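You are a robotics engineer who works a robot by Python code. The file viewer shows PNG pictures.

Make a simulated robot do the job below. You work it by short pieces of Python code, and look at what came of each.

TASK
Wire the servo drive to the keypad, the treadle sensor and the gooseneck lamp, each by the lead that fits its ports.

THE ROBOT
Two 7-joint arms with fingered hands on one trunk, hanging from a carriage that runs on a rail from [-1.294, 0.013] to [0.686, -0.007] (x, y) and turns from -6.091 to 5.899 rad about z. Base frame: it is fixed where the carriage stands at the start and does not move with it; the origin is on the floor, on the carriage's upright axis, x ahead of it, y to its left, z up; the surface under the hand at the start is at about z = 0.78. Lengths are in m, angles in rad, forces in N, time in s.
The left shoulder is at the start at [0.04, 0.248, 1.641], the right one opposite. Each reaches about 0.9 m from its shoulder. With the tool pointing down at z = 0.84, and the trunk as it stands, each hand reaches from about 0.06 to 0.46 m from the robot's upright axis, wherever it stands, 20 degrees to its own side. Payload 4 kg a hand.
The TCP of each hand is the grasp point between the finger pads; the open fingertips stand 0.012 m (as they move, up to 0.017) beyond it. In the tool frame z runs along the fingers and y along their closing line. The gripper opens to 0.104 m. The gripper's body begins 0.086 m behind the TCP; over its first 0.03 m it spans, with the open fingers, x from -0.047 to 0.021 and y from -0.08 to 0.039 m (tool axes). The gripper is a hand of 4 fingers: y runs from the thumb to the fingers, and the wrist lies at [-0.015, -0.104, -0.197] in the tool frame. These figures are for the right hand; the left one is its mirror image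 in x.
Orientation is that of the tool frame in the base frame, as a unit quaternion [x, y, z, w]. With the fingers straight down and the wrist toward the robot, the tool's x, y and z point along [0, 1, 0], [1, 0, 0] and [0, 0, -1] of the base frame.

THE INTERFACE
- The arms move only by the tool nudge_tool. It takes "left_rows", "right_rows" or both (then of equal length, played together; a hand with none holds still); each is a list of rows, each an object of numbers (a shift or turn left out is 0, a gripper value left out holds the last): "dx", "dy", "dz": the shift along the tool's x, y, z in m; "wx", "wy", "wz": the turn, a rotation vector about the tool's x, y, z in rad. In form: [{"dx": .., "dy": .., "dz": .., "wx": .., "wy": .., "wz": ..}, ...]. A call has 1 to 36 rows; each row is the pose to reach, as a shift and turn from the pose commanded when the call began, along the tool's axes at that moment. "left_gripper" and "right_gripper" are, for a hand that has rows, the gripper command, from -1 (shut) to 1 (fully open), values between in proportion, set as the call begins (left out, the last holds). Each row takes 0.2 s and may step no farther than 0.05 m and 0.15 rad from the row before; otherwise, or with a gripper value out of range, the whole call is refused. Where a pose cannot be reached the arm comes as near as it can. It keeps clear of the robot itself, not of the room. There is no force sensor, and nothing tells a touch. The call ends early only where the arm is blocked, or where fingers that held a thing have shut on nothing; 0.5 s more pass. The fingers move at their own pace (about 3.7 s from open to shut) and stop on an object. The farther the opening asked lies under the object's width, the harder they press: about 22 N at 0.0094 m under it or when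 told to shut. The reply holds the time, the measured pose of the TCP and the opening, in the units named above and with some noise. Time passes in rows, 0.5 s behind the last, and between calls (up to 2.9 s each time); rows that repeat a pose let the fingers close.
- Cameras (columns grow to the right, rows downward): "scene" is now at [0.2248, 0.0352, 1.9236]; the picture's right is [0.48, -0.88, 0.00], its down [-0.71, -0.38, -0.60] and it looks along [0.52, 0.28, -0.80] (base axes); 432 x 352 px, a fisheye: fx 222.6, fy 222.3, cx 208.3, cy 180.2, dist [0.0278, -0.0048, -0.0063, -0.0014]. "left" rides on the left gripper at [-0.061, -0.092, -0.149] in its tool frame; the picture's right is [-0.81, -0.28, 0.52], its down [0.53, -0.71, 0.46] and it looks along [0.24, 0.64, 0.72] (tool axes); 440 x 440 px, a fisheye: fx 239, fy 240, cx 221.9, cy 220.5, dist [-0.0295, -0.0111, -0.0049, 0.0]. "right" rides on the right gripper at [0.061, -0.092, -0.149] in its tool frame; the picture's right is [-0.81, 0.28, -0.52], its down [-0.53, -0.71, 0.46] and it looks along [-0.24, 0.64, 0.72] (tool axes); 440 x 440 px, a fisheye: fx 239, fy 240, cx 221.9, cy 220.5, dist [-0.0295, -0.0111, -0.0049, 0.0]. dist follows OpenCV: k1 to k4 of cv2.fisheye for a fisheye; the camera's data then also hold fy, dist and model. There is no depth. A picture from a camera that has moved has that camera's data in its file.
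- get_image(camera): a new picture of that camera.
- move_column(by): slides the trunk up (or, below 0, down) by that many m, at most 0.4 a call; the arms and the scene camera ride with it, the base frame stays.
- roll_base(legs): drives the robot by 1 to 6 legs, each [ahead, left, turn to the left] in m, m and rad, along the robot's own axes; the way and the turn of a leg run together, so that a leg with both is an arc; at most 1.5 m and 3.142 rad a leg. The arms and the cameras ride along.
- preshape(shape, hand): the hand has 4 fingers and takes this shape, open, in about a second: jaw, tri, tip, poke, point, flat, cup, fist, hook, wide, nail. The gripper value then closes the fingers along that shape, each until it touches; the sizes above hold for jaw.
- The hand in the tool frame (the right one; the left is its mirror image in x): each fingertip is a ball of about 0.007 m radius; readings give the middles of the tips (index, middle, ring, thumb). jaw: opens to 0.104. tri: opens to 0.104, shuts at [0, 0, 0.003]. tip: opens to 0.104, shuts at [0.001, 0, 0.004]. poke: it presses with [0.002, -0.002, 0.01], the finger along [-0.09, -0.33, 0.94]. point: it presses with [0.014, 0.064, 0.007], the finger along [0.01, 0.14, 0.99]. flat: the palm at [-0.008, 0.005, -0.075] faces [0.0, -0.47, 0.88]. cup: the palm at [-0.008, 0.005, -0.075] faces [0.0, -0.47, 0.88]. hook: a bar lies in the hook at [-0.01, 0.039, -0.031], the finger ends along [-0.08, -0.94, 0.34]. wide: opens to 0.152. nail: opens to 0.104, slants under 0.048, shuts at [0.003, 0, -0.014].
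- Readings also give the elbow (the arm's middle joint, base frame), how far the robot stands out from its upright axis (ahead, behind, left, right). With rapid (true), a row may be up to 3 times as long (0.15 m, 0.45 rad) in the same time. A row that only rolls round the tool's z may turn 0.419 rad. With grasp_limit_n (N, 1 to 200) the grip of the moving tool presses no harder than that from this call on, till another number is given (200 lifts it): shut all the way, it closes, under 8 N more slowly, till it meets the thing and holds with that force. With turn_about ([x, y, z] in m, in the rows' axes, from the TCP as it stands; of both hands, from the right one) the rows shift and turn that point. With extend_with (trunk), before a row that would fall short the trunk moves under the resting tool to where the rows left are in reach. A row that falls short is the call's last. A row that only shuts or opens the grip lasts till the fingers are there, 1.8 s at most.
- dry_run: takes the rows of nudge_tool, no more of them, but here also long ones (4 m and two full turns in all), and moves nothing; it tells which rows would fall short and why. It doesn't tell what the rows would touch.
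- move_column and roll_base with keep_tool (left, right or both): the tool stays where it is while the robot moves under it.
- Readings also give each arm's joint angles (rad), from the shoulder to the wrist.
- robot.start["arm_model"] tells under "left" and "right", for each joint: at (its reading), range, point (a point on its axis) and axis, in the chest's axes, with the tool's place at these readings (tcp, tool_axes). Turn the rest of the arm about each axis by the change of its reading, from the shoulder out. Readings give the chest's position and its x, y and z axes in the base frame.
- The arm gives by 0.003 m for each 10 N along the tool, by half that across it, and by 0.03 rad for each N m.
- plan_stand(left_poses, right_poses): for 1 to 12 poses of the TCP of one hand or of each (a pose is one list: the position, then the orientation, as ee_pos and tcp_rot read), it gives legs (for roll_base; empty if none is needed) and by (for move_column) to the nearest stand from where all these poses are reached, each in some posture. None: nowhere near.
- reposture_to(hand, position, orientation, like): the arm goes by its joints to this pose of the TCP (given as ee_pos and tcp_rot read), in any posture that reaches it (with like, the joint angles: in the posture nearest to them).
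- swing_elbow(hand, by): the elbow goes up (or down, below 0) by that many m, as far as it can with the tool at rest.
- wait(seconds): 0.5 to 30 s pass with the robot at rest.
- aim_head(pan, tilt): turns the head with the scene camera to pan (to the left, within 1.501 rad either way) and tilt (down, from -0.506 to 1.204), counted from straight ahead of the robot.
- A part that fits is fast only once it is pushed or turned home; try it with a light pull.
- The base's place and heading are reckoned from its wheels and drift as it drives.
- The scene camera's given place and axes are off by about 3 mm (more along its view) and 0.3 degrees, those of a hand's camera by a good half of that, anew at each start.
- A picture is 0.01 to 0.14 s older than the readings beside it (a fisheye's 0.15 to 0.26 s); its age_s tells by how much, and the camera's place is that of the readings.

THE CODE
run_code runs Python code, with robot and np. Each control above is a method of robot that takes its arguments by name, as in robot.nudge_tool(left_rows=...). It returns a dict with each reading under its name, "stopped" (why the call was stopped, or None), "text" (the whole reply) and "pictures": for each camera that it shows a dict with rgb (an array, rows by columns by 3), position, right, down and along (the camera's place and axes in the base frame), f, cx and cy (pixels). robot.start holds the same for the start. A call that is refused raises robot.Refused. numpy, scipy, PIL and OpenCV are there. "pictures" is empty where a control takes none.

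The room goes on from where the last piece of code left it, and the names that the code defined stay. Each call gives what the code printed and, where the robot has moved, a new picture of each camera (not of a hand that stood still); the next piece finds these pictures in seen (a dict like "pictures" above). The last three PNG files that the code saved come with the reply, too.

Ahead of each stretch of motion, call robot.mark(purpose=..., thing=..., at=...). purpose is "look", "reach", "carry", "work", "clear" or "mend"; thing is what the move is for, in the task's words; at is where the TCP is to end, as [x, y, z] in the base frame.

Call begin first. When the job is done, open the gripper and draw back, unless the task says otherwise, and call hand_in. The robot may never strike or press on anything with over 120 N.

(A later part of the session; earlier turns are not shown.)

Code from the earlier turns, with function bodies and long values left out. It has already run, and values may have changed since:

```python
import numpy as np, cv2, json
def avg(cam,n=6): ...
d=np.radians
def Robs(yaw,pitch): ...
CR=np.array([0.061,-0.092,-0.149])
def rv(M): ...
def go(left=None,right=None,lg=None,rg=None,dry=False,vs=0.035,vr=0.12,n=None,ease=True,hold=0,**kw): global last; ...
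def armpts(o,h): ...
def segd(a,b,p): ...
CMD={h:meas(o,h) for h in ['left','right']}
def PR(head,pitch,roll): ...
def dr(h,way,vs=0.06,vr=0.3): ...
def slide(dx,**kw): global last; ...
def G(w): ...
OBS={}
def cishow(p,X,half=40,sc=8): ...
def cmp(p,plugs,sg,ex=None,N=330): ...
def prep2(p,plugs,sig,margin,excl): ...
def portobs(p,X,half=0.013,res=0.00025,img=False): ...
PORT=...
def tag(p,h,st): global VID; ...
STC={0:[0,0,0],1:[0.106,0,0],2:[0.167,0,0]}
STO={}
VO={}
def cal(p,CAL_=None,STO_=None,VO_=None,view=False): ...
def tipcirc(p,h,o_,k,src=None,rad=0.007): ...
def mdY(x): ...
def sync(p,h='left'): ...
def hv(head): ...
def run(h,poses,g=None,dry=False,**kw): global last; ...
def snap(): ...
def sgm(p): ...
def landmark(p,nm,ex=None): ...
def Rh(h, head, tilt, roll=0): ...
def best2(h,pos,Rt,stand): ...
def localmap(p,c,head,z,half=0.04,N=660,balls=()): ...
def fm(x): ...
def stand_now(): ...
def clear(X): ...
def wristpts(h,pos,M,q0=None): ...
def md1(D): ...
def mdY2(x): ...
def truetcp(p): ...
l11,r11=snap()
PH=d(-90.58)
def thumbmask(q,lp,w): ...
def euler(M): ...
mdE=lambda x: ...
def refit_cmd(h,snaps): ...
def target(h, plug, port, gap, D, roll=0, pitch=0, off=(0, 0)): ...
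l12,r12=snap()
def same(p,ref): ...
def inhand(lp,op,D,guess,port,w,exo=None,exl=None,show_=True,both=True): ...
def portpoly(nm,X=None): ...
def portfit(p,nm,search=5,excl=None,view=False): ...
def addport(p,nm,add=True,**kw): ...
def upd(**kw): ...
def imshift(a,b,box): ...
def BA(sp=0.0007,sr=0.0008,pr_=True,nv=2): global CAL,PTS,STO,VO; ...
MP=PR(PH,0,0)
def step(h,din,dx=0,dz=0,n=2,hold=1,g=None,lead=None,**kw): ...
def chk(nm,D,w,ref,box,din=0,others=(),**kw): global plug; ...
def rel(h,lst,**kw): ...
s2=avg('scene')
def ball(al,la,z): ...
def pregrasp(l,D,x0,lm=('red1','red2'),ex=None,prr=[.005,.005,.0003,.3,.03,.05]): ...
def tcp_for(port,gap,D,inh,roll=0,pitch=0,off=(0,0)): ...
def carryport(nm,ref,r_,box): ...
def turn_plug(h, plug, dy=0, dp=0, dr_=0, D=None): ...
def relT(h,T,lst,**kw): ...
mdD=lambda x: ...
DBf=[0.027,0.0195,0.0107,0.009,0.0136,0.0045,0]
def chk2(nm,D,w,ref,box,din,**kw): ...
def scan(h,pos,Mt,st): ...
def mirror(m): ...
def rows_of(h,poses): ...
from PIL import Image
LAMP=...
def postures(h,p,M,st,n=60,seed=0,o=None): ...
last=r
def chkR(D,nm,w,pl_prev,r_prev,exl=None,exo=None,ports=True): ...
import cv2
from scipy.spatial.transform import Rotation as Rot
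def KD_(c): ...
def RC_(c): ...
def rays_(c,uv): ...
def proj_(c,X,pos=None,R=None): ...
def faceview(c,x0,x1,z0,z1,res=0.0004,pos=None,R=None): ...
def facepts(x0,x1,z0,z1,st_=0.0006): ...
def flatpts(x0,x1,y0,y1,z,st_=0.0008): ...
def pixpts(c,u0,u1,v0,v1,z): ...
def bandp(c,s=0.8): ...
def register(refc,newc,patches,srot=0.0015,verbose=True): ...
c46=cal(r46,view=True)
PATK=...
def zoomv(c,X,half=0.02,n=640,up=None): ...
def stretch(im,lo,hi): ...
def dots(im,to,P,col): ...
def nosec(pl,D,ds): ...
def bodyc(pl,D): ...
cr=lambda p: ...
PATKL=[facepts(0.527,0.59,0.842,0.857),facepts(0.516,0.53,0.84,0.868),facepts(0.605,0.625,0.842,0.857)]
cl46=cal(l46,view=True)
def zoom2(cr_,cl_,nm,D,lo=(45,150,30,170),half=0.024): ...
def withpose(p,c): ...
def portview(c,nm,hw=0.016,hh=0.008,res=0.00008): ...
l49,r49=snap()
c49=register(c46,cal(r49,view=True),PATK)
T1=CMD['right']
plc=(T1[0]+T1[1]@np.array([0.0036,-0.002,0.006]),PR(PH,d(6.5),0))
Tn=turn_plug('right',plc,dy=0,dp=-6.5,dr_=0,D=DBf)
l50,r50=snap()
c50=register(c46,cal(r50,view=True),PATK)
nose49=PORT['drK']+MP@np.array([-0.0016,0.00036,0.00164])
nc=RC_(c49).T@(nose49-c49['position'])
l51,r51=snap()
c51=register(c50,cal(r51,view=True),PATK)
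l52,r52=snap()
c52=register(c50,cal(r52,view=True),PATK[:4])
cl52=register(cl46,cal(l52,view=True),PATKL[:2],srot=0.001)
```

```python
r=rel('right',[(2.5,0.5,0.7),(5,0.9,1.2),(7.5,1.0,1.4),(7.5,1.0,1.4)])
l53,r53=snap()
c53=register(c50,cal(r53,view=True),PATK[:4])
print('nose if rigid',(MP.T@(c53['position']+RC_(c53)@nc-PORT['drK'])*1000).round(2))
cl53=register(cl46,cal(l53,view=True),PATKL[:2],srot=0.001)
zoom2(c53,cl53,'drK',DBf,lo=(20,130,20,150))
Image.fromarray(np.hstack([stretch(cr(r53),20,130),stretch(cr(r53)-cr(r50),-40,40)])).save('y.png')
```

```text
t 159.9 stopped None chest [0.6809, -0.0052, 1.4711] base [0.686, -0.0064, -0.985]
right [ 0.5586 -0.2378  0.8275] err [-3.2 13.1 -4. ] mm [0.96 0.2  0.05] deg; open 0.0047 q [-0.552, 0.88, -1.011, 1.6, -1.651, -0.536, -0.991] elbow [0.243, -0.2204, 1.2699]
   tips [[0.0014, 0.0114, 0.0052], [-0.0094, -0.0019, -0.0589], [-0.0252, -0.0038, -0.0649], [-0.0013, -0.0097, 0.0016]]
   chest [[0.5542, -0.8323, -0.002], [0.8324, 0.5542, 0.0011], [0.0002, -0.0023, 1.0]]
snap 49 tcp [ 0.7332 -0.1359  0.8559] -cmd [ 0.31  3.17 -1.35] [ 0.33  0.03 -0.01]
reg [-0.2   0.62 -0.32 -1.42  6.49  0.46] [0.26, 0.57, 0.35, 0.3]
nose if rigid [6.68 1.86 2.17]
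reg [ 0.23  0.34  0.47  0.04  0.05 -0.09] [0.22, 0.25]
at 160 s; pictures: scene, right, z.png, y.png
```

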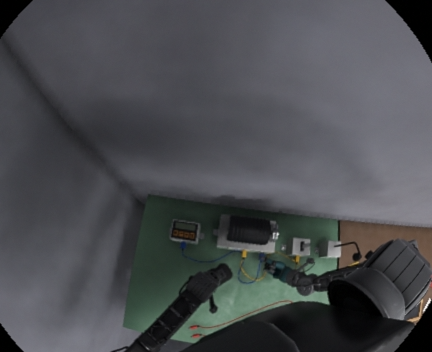

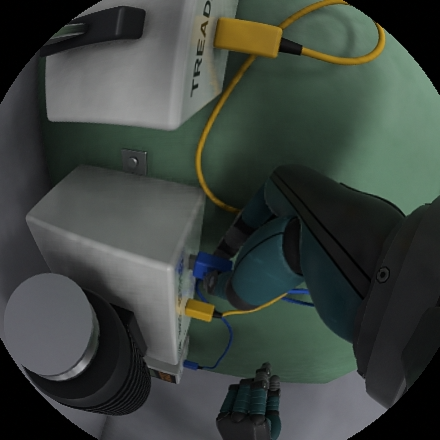

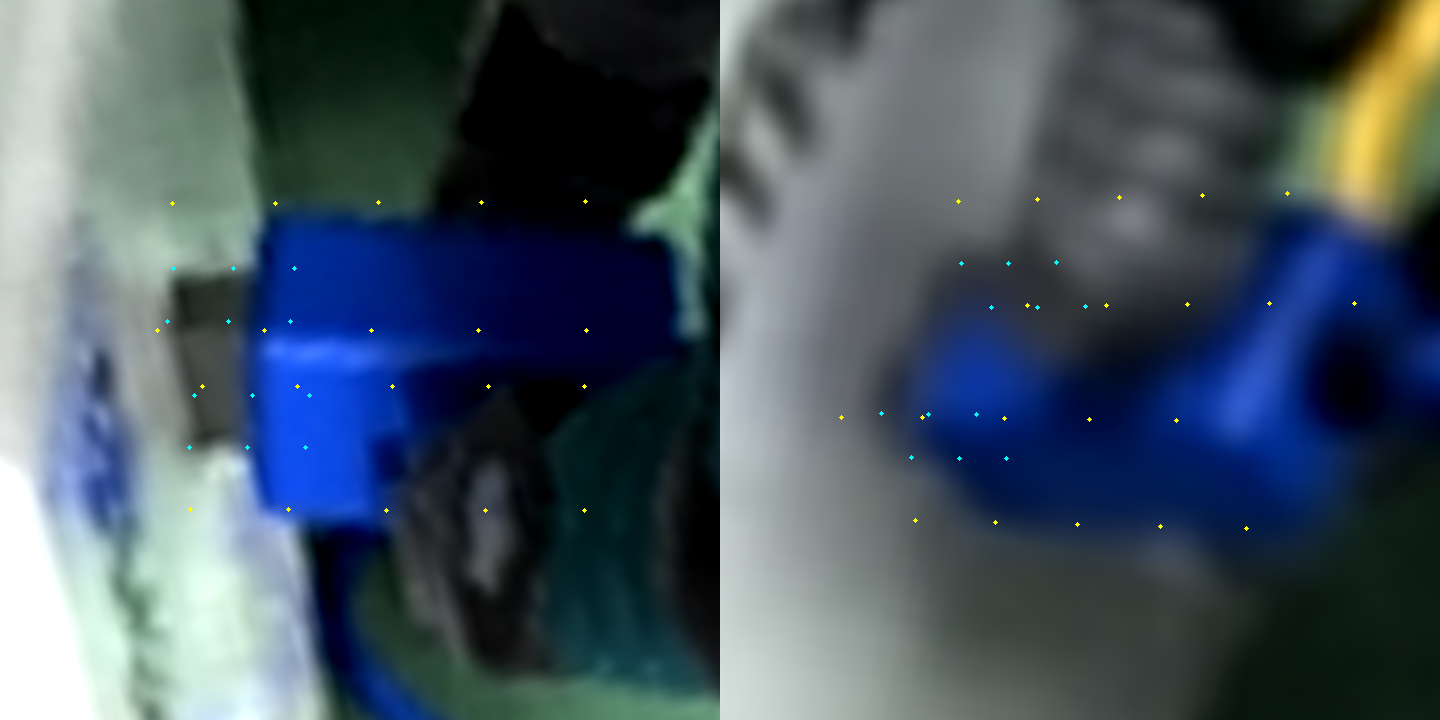

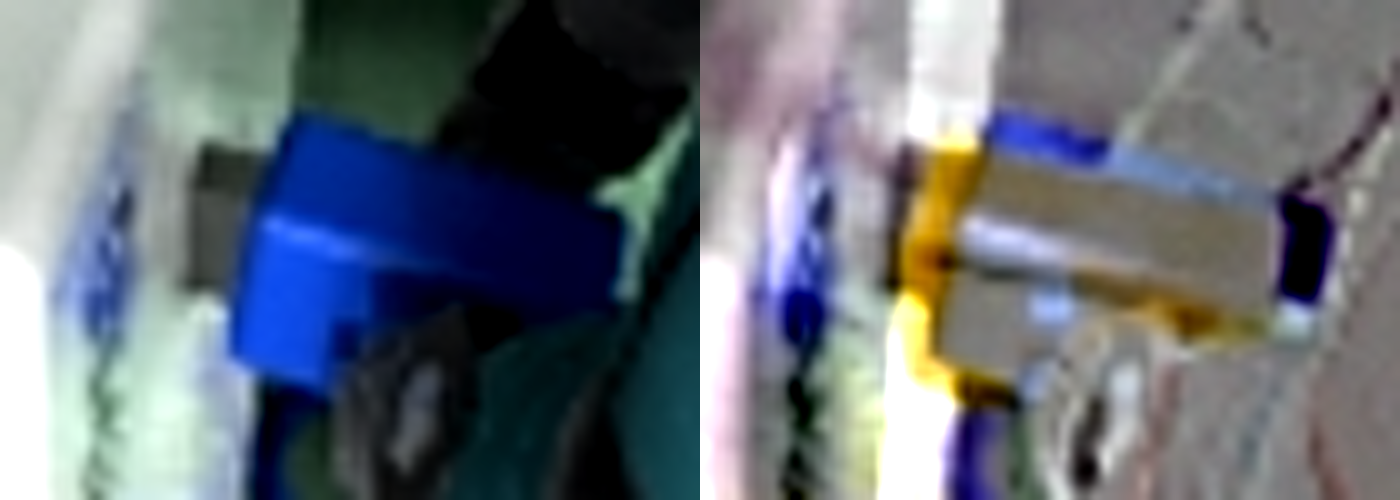

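```python
r=rel('right',[(0.2,-1.2,0.0),(0.6,-2.3,0.0),(1.0,-3.2,0.0),(1.0,-3.2,0.0)])
l54,r54=snap()
c54=register(c50,cal(r54,view=True),PATK[:4])
print('nose if rigid',(MP.T@(c54['position']+RC_(c54)@nc-PORT['drK'])*1000).round(2))
cl54=register(cl46,cal(l54,view=True),PATKL[:2],srot=0.001)
zoom2(c54,cl54,'drK',DBf,lo=(20,130,20,150))
Image.fromarray(np.hstack([stretch(cr(r54),20,130),stretch(cr(r54)-cr(r50),-40,40)])).save('y.png')
```

```text
t 160.9 stopped None chest [0.6808, -0.0056, 1.4711] base [0.686, -0.0064, -0.985]
right [ 0.5563 -0.2398  0.8261] err [-2.3 12.1 -5.4] mm [0.84 0.11 0.28] deg; open 0.0048 q [-0.55, 0.885, -1.011, 1.6, -1.656, -0.538, -0.981] elbow [0.2407, -0.2195, 1.2688]
   tips [[0.0014, 0.0114, 0.0052], [-0.0094, -0.0019, -0.0589], [-0.0252, -0.0038, -0.0649], [0.0001, -0.01, 0.0015]]
   chest [[0.5543, -0.8323, -0.0016], [0.8323, 0.5543, 0.0009], [0.0002, -0.0018, 1.0]]
snap 50 tcp [ 0.7329 -0.1374  0.8561] -cmd [-0.01  1.62 -1.19] [ 0.28 -0.03  0.07]
reg [ 1.28  0.79 -0.61 -2.57  6.17 -0.31] [0.31, 0.64, 0.38, 0.47]
nose if rigid [9.31 0.94 2.71]
reg [ 1.32  2.63  0.68  0.19  0.12 -0.16] [0.24, 0.26]
at 161 s; pictures: scene, right, z.png, y.png
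```

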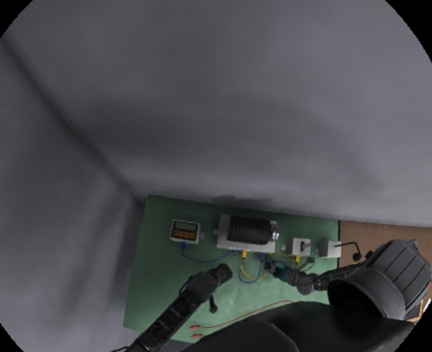

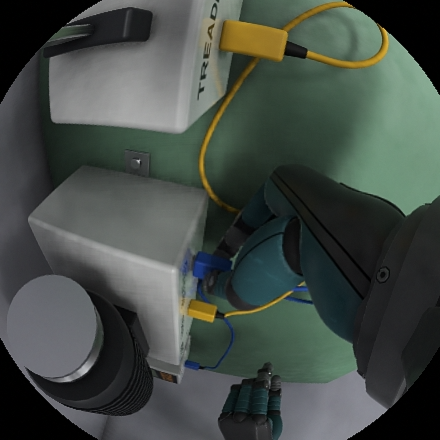

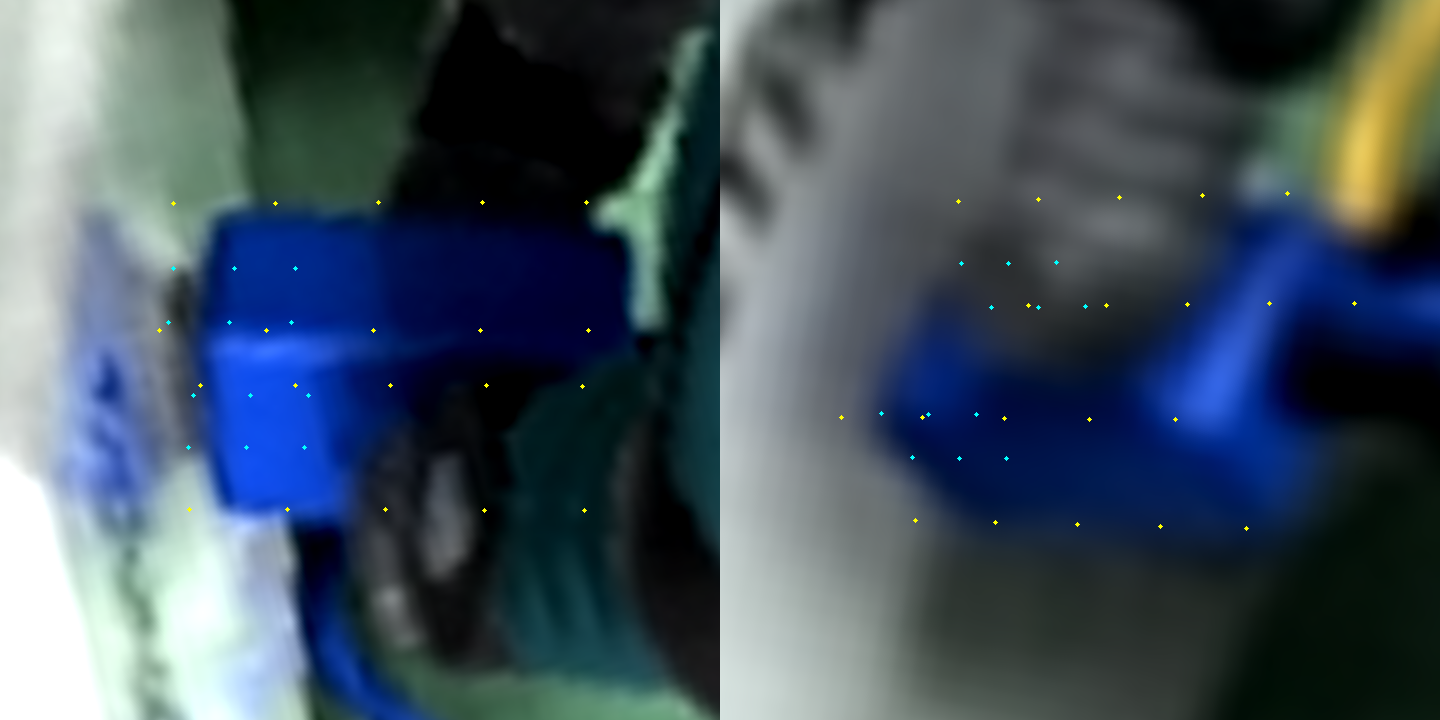

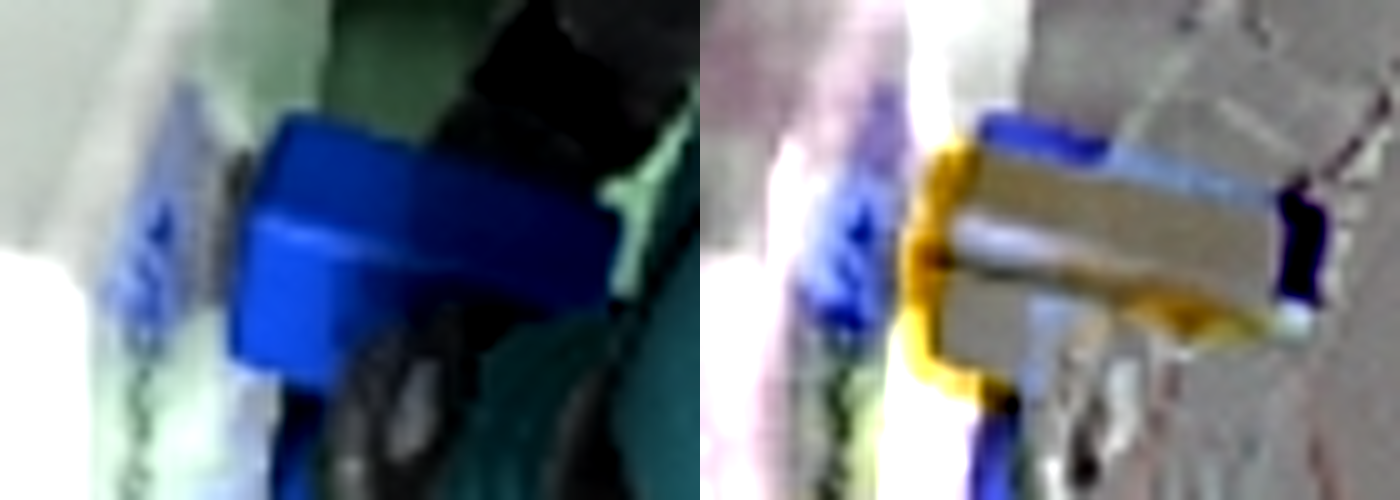

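```python
r=rel('right',[(1.3,-1.4,0.0),(3,-2.2,0.1),(4.8,-2.4,0.2),(4.8,-2.4,0.2)])
l55,r55=snap()
c55=register(c54,cal(r55,view=True),PATK[:4])
print('nose if rigid',(MP.T@(c55['position']+RC_(c55)@nc-PORT['drK'])*1000).round(2))
cl55=register(cl46,cal(l55,view=True),PATKL[:2],srot=0.001)
zoom2(c55,cl55,'drK',DBf,lo=(20,130,20,150))
```

```text
t 161.7 stopped None chest [0.6814, -0.0048, 1.4711] base [0.686, -0.0064, -0.985]
right [ 0.5561 -0.2427  0.827 ] err [-0.  14.  -4.7] mm [1.06 0.06 0.27] deg; open 0.0049 q [-0.546, 0.894, -1.012, 1.6, -1.665, -0.532, -0.965] elbow [0.2411, -0.2242, 1.2718]
   tips [[0.0014, 0.0114, 0.0052], [-0.0094, -0.0019, -0.0589], [-0.0252, -0.0038, -0.0649], [-0.0011, -0.0093, 0.0013]]
   chest [[0.5543, -0.8323, -0.002], [0.8323, 0.5543, 0.002], [-0.0005, -0.0027, 1.0]]
snap 51 tcp [ 0.7334 -0.1363  0.8549] -cmd [ 0.51  2.7  -2.38] [ 0.27 -0.04  0.  ]
reg [ 0.62  0.02  0.72 -3.18  6.28 -0.5 ] [0.15, 0.43, 0.29, 0.59]
nose if rigid [11.51 -0.3   2.55]
reg [ 2.13  1.83  2.3   0.34 -0.42 -0.53] [0.31, 0.45]
at 162 s; pictures: scene, z.png
```

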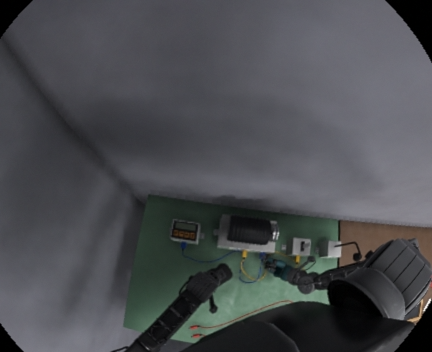

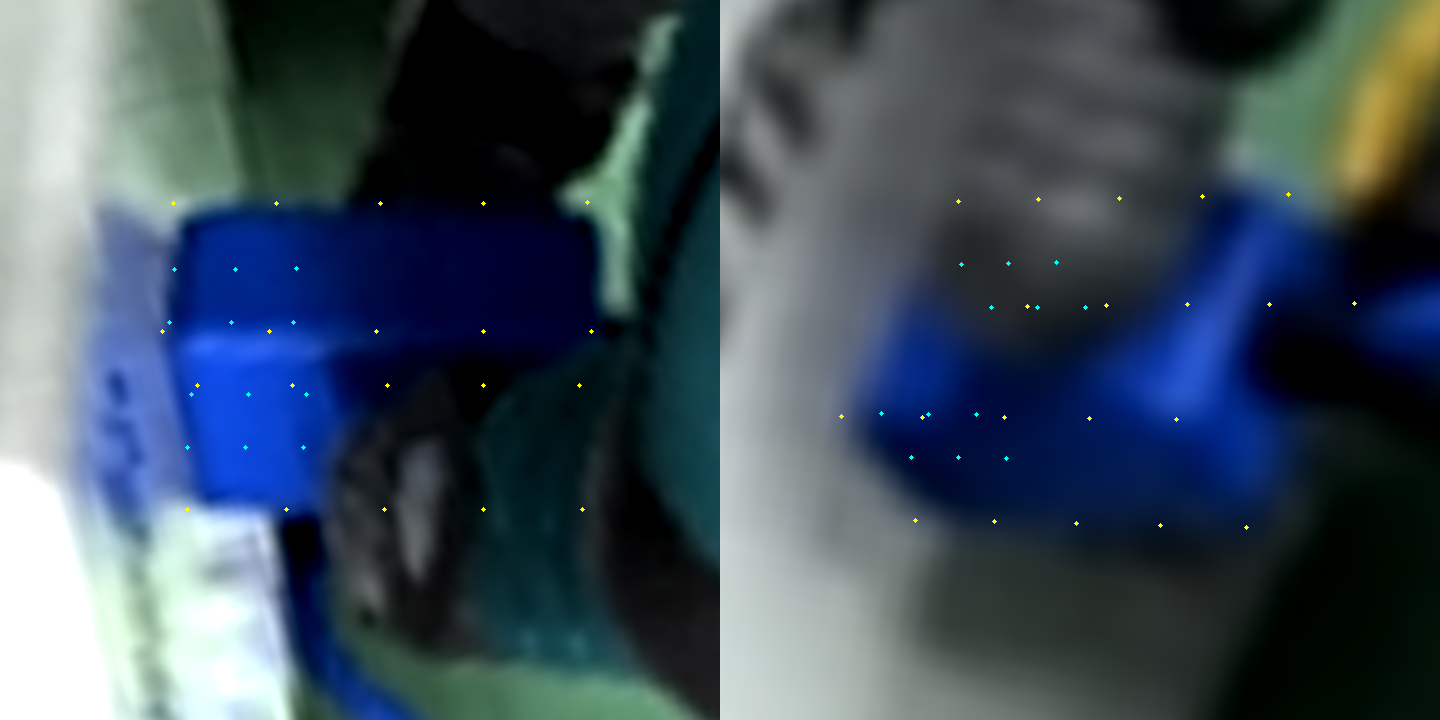

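```python
robot.mark(purpose='work',thing='light pull on the keypad lead plug at the servo drive',at=[0.556,-0.239,0.826])
r=rel('right',[(-5,0,-1.3),(-10,0.1,-2.7),(-14.5,0.1,-3.8),(-18.5,0,-4.5),(-18.5,0,-4.5)])
l56,r56=snap()
c56=register(c54,cal(r56,view=True),PATK[:4])
print('nose if rigid',(MP.T@(c56['position']+RC_(c56)@nc-PORT['drK'])*1000).round(2))
cl56=register(cl46,cal(l56,view=True),PATKL[:2],srot=0.001)
zoom2(c56,cl56,'drK',DBf,lo=(20,130,20,150))
```

```text
t 163.2 stopped None chest [0.681, -0.006, 1.4706] base [0.686, -0.0064, -0.985]
right [ 0.5556 -0.2376  0.8252] err [-0.7  0.6 -2. ] mm [-0.04  0.09 -0.35] deg; open 0.0051 q [-0.55, 0.864, -1.021, 1.574, -1.681, -0.562, -0.97] elbow [0.246, -0.2166, 1.2651]
   tips [[0.0015, 0.0087, 0.0041], [-0.0094, -0.0019, -0.0589], [-0.0248, -0.0029, -0.0663], [0.002, -0.0119, 0.0028]]
   chest [[0.5543, -0.8323, 0.0004], [0.8323, 0.5543, -0.0001], [-0.0002, 0.0004, 1.0]]
snap 52 tcp [ 0.733  -0.1405  0.856 ] -cmd [ 0.05 -1.44 -1.23] [0.02 0.01 0.12]
reg [ 1.61 -0.09 -0.75 -0.44  5.97 -0.6 ] [0.17, 0.49, 0.17, 0.5]
nose if rigid [ 8.22 -0.3   0.49]
reg [ 1.1   1.71  0.5   0.17  0.1  -0.09] [0.2, 0.24]
at 163 s; pictures: scene, right, left, z.png
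```

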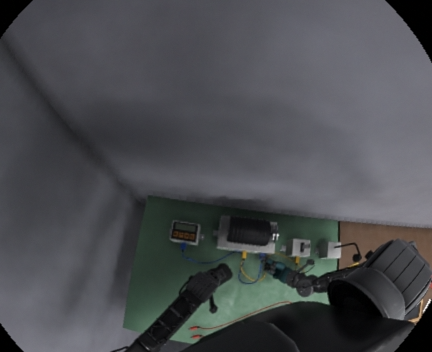

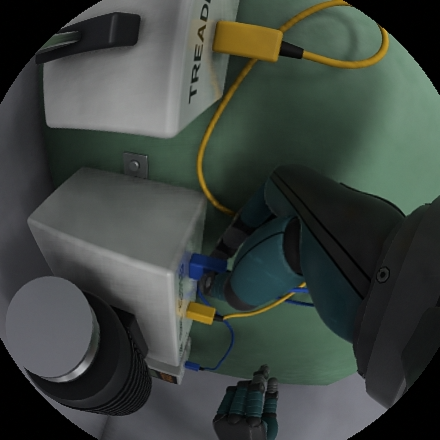

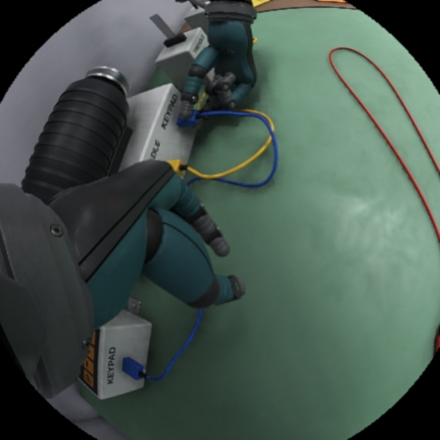

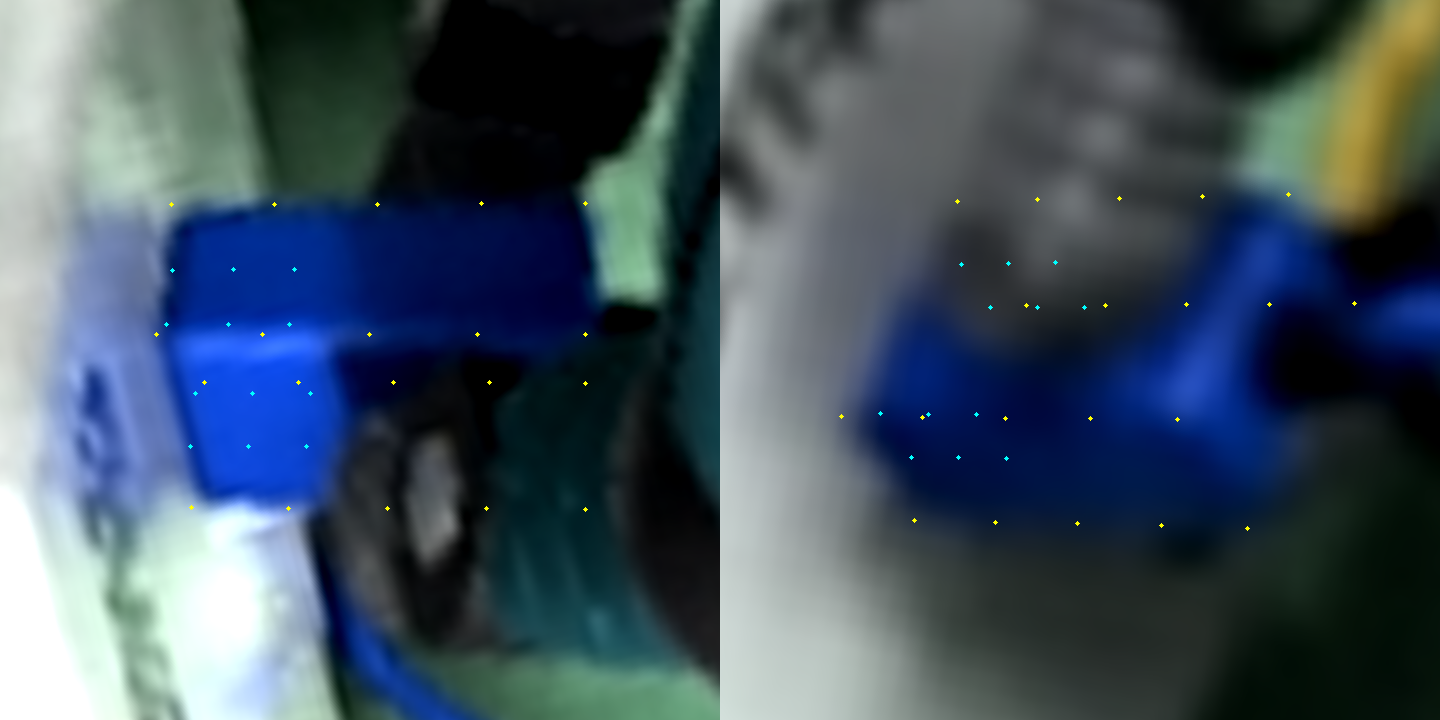

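```python
sc=avg('scene')
def topv(c,x0,x1,y0,y1,z,res=0.001):
    xs=np.arange(x1,x0,-res); ys=np.arange(y0,y1,res); XX,YY=np.meshgrid(xs,ys)
    X=np.stack([XX,YY,np.full(XX.shape,z)],-1)
    uv=proj_(c,X).reshape(XX.shape+(2,)).astype(np.float32)
    src=c['f32'] if 'f32' in c else c['rgb'].astype(np.float32)
    return cv2.remap(src,uv[...,0],uv[...,1],cv2.INTER_CUBIC)
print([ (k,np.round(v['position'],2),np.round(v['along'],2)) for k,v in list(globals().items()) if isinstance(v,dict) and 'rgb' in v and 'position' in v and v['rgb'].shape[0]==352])
print([(n,globals()[n]['o']['robot x, y, heading'],globals()[n]['o']['chest position'][2],globals()[n]['o']['right_elbow']) for n in ('l4','l12','l22','l27','l35')])
Image.fromarray(np.hstack([stretch(cv2.resize(sc['f32'],None,fx=2,fy=2,interpolation=cv2.INTER_CUBIC),0,170),cv2.resize(robot.start['pictures']['scene']['rgb'],None,fx=2,fy=2,interpolation=cv2.INTER_CUBIC)])).save('s.png')
Image.fromarray(np.hstack([l11['rgb'],l12['rgb'],r11['rgb'],robot.start['pictures']['left']['rgb']])).save('h.png')
```

```text
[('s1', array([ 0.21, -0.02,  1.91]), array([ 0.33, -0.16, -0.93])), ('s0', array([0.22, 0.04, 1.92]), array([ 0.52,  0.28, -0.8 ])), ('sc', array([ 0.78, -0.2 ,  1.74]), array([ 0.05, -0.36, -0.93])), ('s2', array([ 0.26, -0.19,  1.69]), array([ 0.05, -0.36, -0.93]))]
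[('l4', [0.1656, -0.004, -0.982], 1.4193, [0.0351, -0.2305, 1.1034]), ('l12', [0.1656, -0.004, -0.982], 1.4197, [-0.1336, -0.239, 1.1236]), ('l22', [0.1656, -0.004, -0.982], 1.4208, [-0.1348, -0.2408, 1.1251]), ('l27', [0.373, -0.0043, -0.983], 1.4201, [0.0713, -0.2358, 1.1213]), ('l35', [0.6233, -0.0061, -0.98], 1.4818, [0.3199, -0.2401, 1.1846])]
at 163 s; pictures: s.png, h.png
```

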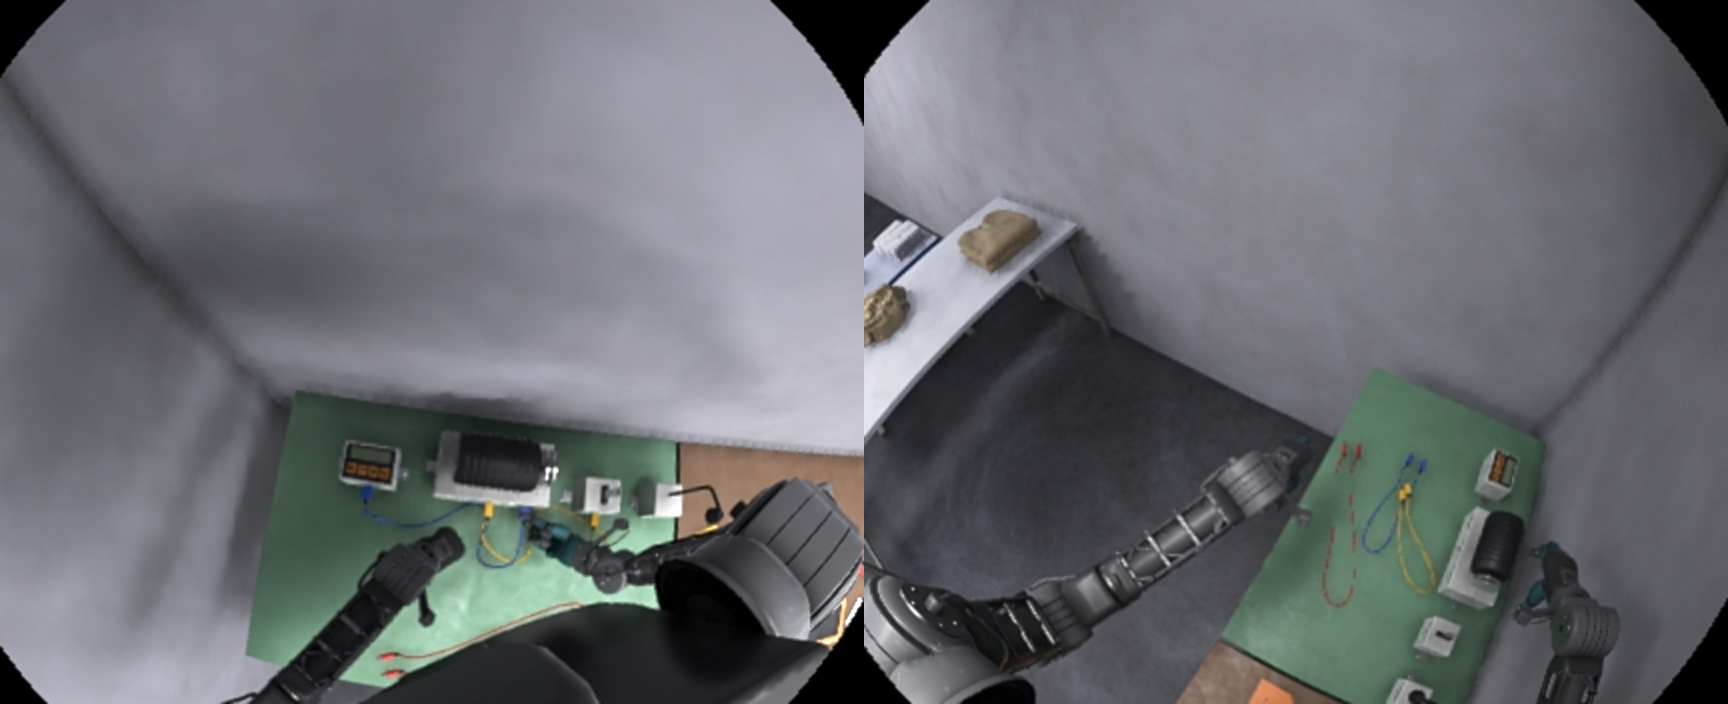

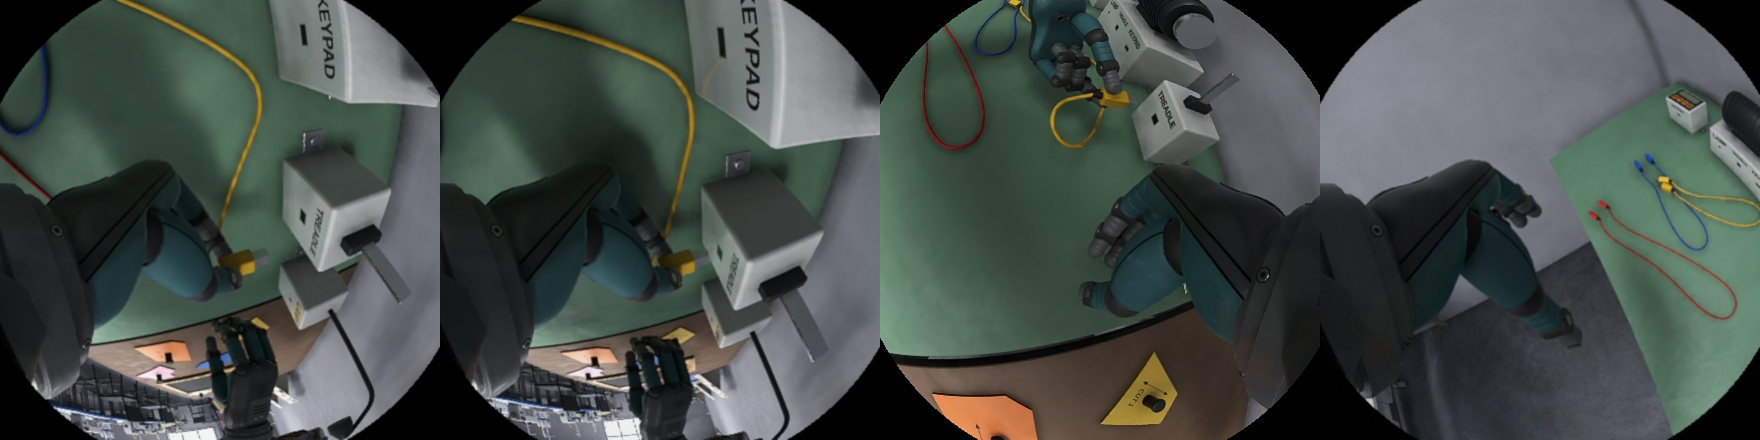

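```python
s2c=dict(s2); 
if 'f32' not in s2c: s2c['f32']=s2['rgb'].astype(np.float32)
Image.fromarray(stretch(topv(s2c,-0.5,0.9,-0.5,0.2,0.78),0,220)).save('s.png')
ims=[]
for ob in OBS['lamp']:
    c=cal(ob[0],view=True); print(ob[0]['h'],c['position'].round(3))
    ims.append(portview(c,'lamp',hw=0.06,hh=0.06,res=0.0003))
Image.fromarray(np.hstack(ims)).save('p.png')
def pq(p,M): return list(map(float,p))+list(map(float,Rot.from_matrix(M).as_quat()))
gr2=pq([0.792,0.091,0.792],Rh('left',d(22),d(26),0)); gr1=pq([0.778,0.128,0.792],Rh('left',d(21),d(26),0))
def insL(nm,roll): return pq(PORT[nm]+[0,0.012,0],Rh('left',PH,d(26),d(roll)))
Ro=Robs(d(-38),d(15))
def obsR(nm): return np.array([PORT[nm][0]-0.17,-0.06,1.01])-Ro@CR
print(obsR('lamp'),obsR('drL'))
for lab,L_,R_ in (('gr2',[gr2],None),('gr1',[gr1],None),('lamp60',[insL('lamp',60)],[pq(obsR('lamp'),Ro)]),('gr2+lamp60',[gr2,insL('lamp',60)],[pq(obsR('lamp'),Ro)]*2),('gr2+lamp45',[gr2,insL('lamp',45)],[pq(obsR('lamp'),Ro)]*2),('drL60',[insL('drL',60)],[pq(obsR('drL'),Ro)]),('gr1+drL60',[gr1,insL('drL',60)],[pq(obsR('drL'),Ro)]*2)):
    try:
        o=robot.plan_stand(left_poses=L_,**({'right_poses':R_} if R_ else {}))
        print(lab,o['text'][:300].replace('\n',' | '))
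    except Exception as e: print(lab,e)
```

```text
right [ 0.379 -0.058  1.047]
right [ 0.402 -0.05   1.04 ]
left [ 0.554 -0.166  0.962]
right [ 0.447 -0.045  1.042]
[ 0.076  -0.139   0.8423] [ 0.5414 -0.139   0.8423]
gr2 legs: [] | by: -0.1
gr1 legs: [[-0.0169, -0.0248, 0.0]] | by: 0.0
lamp60 legs: [[-0.1453, -0.2135, 0.0]] | by: -0.1
gr2+lamp60 legs: [[-0.1453, -0.2135, 0.0]] | by: -0.1
gr2+lamp45 legs: [[-0.1564, -0.2299, 0.0]] | by: -0.1
drL60 legs: [] | by: 0.0
gr1+drL60 legs: [[-0.0169, -0.0248, 0.0]] | by: 0.0
at 163 s; pictures: scene, s.png, p.png
```

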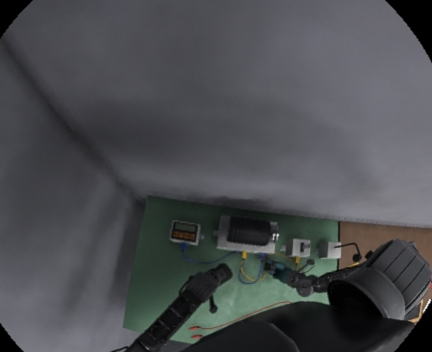

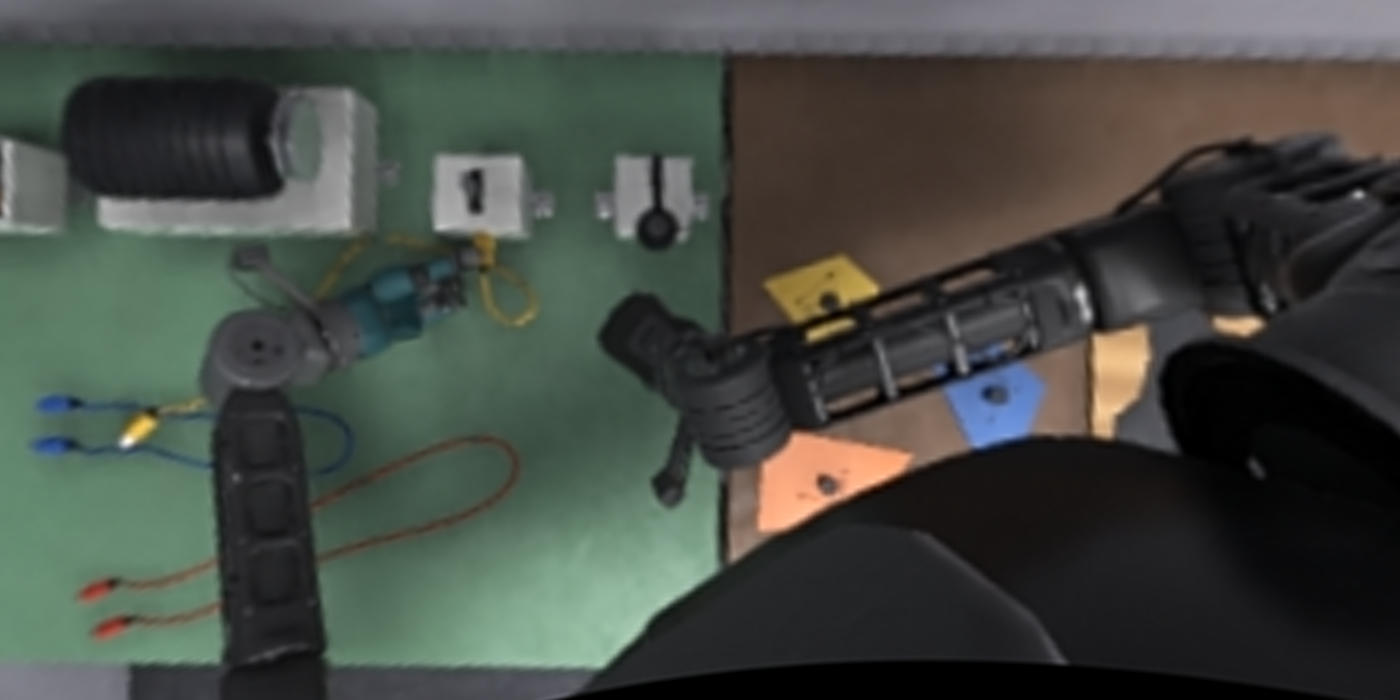

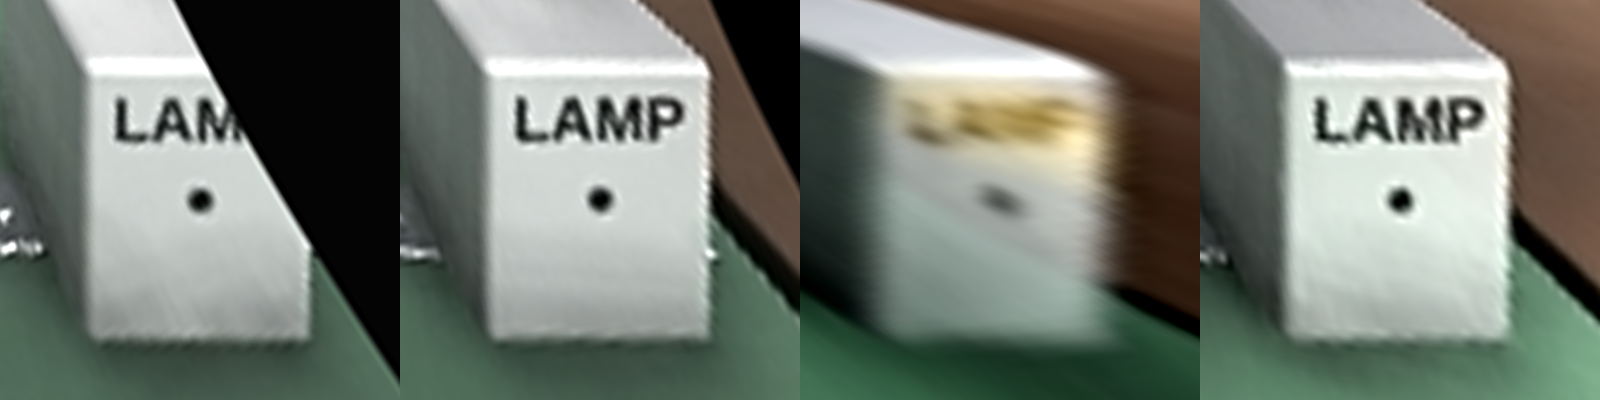

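```python
Mo=Rh('right',d(-90),d(15),d(58))
p0,M0=CMD['right']; p0=p0+MP[:,0]*0.003
W=[(p0+[-0.024,0.007,0.002],M0),(p0+[-0.047,0.032,0.022],M0),(np.array([0.51,-0.115,0.882]),Mo)]
o_=go(right=W,vs=0.02,vr=0.09,dry=True)
if 'every row is in reach' in o_:
    robot.mark(purpose='clear',thing='keypad lead plug in the servo drive',at=[0.51,-0.115,0.882])
    r=rel('right',[(3,0.3,0.3)]*3,g=G(0.021))
    if r['right_opening']>0.017:
        r=go(right=W,vs=0.02,vr=0.09,hold=0)
        Pp=armpts(last,'right'); camp=CMD['right'][0]+Mo@CR; print(Pp.round(3),camp)
        print(min(min(segd(Pp[3]+[s,0,0],Pp[4]+[s,0,0],L_),segd(Pp[4]+[s,0,0],Pp[5]+[s,0,0],L_)) for s in np.linspace(0,-0.42,43) for L_ in LAMP))
```

```text
10 rows: every row is in reach
right fingertips at the last pose, as now bent (base frame): [[0.507, -0.116, 0.87], [0.463, -0.09, 0.91], [0.462, -0.073, 0.913], [0.517, -0.116, 0.888]]
t 164.5 stopped None chest [0.6809, -0.0057, 1.4706] base [0.686, -0.0064, -0.985]
right [ 0.5562 -0.2407  0.8243] err [-0.4  0.5 -3.2] mm [ 0.04  0.13 -0.17] deg; open 0.0221 q [-0.548, 0.869, -1.019, 1.576, -1.681, -0.559, -0.965] elbow [0.2419, -0.2172, 1.2663]
   tips [[-0.0006, 0.0187, 0.0035], [-0.0083, -0.0039, -0.0504], [-0.0254, -0.0067, -0.057], [0.0003, -0.0182, 0.003]]
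   chest [[0.5543, -0.8323, 0.0], [0.8323, 0.5543, 0.0], [0.0, 0.0, 1.0]]
t 166.9 stopped None chest [0.6809, -0.0056, 1.4706] base [0.686, -0.0064, -0.985]
right [ 0.5093 -0.1123  0.8799] err [-0.7  2.7 -2.1] mm [ 0.18  0.13 -0.06] deg; open 0.0223 q [-0.82, 0.962, -1.04, 1.943, -1.016, -0.764, -1.969] elbow [0.2097, -0.2012, 1.3183]
   tips [[-0.0006, 0.0187, 0.0035], [-0.0082, -0.0042, -0.047], [-0.0244, -0.007, -0.0563], [0.0003, -0.0182, 0.003]]
["right joints allow a turn about the tool's z of: [6.283, -2.443]"]
[[ 0.556 -0.137  1.471]
 [ 0.496 -0.177  1.471]
 [ 0.407 -0.187  1.433]
 [ 0.209 -0.198  1.318]
 [ 0.257 -0.149  1.224]
 [ 0.407 -0.047  1.068]
 [ 0.425 -0.058  1.017]] [ 0.4233 -0.1354  1.0447]
0.18113530652744175
at 167 s; pictures: scene, right
```

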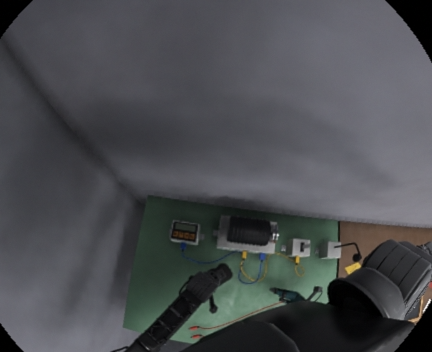

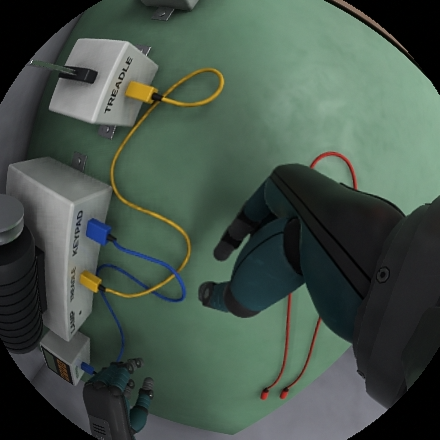

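```python
robot.mark(purpose='reach',thing='lamp lead plug',at=[0.792,0.091,0.792])
cmdL=CMD['left']
r=slide(-0.41,keep_tool='left')
STAND=6; STC[6]=[last['chest position'][0],0,0]
print(type(STC[5]),STC[5]); STC[6]=np.array(STC[6]) if isinstance(STC[5],np.ndarray) else STC[6]
print(CMD)
l57,r57=snap()
```

```text
t 175.7 stopped None chest [0.2687, -0.002, 1.4711] base [0.2689, -0.0025, -0.989]
left [ 0.7301 -0.1421  0.8566] err [0. 0. 0.] mm [0. 0. 0.] deg; open 0.0211 q [0.204, 0.878, -0.834, 1.504, 1.243, -0.918, -1.222] elbow [0.7319, 0.176, 1.2587]
   tips [[-0.0004, 0.0178, 0.0036], [0.0076, -0.0042, -0.0475], [0.0251, -0.0068, -0.0563], [-0.0008, -0.0179, 0.0043]]
right [ 0.0974 -0.1083  0.8794] err [0. 0. 0.] mm [0. 0. 0.] deg; open 0.0223 q [-0.82, 0.962, -1.04, 1.943, -1.019, -0.763, -1.965] elbow [-0.2037, -0.1922, 1.3174]
   tips [[-0.0006, 0.0187, 0.0035], [-0.0082, -0.0042, -0.047], [-0.0244, -0.007, -0.0563], [0.0003, -0.0182, 0.003]]
head pan, tilt: [-0.45, 1.197]
<class 'list'> [0.68, 0, 0]
{'left': (array([ 0.7301, -0.1421,  0.8566]), array([[ 0.6117, -0.7642,  0.2045],
       [-0.7911, -0.5903,  0.1602],
       [-0.0017, -0.2598, -0.9657]])), 'right': (array([ 0.0974, -0.1083,  0.8794]), array([[-0.2263, -0.5314,  0.8163],
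       [-0.9647,  0.0067, -0.2631],
       [ 0.1343, -0.8471, -0.5142]]))}
snap 53 tcp [ 0.7316 -0.1427  0.8556] -cmd [ 1.49 -0.58 -1.  ] [0.01 0.03 0.06]
at 176 s; pictures: scene, right
```

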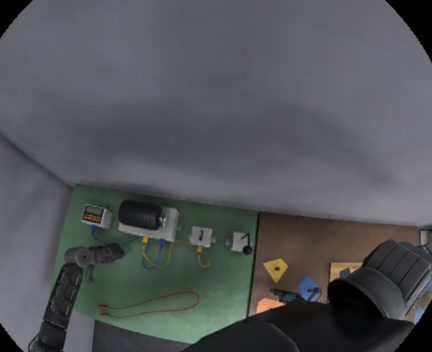

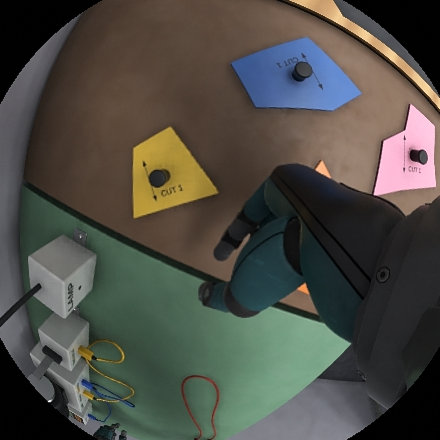

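```python
for nm,p in (('drL',l57),('lamp',r57)):
    addport(p,nm,search=8)
upd()
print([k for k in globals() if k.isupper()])
Mg=Rh('left',d(22),d(26),0)
Wg=[(np.array([0.765,-0.03,0.875]),Rh('left',d(70),d(15),d(5))),(np.array([0.785,0.085,0.83]),Mg),(np.array([0.791,0.091,0.792]),Mg)]
Ml=Rh('left',PH,d(26),d(60))
Wl=[(np.array([0.785,0.085,0.84]),Mg),(np.array([0.62,-0.03,0.88]),Rh('left',d(-35),d(26),d(20))),(np.array([0.40,-0.09,0.88]),Rh('left',d(-75),d(26),d(50))),(np.array([0.26,-0.16,0.855]),Ml),(np.array([0.247,-0.215,0.828]),Ml),(np.array([0.247,-0.26,0.828]),Ml)]
o_=dr('left',Wg+Wl,vr=0.2)
```

```text
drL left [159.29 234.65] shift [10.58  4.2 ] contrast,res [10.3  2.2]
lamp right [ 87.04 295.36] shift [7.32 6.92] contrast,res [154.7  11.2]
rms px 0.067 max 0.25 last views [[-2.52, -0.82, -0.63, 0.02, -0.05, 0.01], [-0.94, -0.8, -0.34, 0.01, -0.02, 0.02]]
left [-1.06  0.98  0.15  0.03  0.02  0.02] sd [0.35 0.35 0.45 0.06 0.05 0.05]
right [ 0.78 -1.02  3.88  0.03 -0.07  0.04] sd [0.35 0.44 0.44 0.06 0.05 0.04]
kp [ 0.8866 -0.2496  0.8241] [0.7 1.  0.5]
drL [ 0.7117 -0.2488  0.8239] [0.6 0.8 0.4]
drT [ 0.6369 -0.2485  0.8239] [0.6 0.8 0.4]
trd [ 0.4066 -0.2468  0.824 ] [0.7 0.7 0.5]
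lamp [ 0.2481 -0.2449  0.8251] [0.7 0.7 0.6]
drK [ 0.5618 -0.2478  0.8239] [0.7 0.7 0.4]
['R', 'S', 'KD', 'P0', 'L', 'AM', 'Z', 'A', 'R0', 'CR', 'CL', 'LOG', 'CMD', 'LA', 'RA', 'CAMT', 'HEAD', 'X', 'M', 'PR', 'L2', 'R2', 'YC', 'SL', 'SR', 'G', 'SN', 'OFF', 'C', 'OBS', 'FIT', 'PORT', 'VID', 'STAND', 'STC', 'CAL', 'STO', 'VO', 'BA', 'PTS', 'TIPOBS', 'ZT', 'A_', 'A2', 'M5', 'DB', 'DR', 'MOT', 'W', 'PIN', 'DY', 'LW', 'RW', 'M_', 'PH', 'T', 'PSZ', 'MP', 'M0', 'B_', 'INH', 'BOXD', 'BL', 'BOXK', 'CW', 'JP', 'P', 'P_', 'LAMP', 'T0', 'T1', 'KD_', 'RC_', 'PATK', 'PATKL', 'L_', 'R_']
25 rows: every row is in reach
at 176 s; pictures: scene
```

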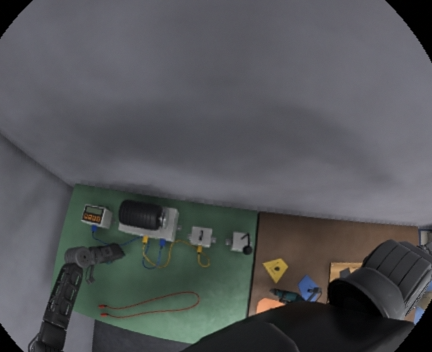

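```python
OBS['drL'].pop(); OBS['lamp'].pop()
STO[6]=STO[6]*0 if 6 in STO else None
for p in (l57,r57):
    VO.pop(p['id'],None)
STAND=5; upd(pr_=False); STAND=6
print(PORT['lamp'])
addport(r57,'lamp',add=False,search=2)
addport(l57,'drK',add=False,search=2) if False else None
im=r57['f32'][255:325,45:115]
Image.fromarray(np.hstack([stretch(cv2.resize(im,None,fx=10,fy=10,interpolation=cv2.INTER_CUBIC),0,200),cv2.resize(l57['rgb'],(700,700),interpolation=cv2.INTER_CUBIC)])).save('p.png')
print(STO)
```

```text
rms px 0.062 max 0.25 last views [[-0.26, -0.01, -0.06, 0.0, -0.01, -0.0], [-1.0, -1.32, 0.03, 0.02, -0.01, 0.01]]
[ 0.2439 -0.2556  0.8249]
lamp right [ 79.38 287.3 ] shift [-0.34 -1.15] contrast,res [136.5   4.8]
{0: array([ 0.001 , -0.001 , -0.0006,  0.0015]), 1: array([0.0011, 0.0004, 0.0001, 0.0015]), 2: array([0.0002, 0.0012, 0.0003, 0.0006]), 3: array([0.0004, 0.001 , 0.0004, 0.0002]), 4: array([0.0005, 0.0015, 0.0007, 0.0003])}
at 176 s; pictures: p.png
```

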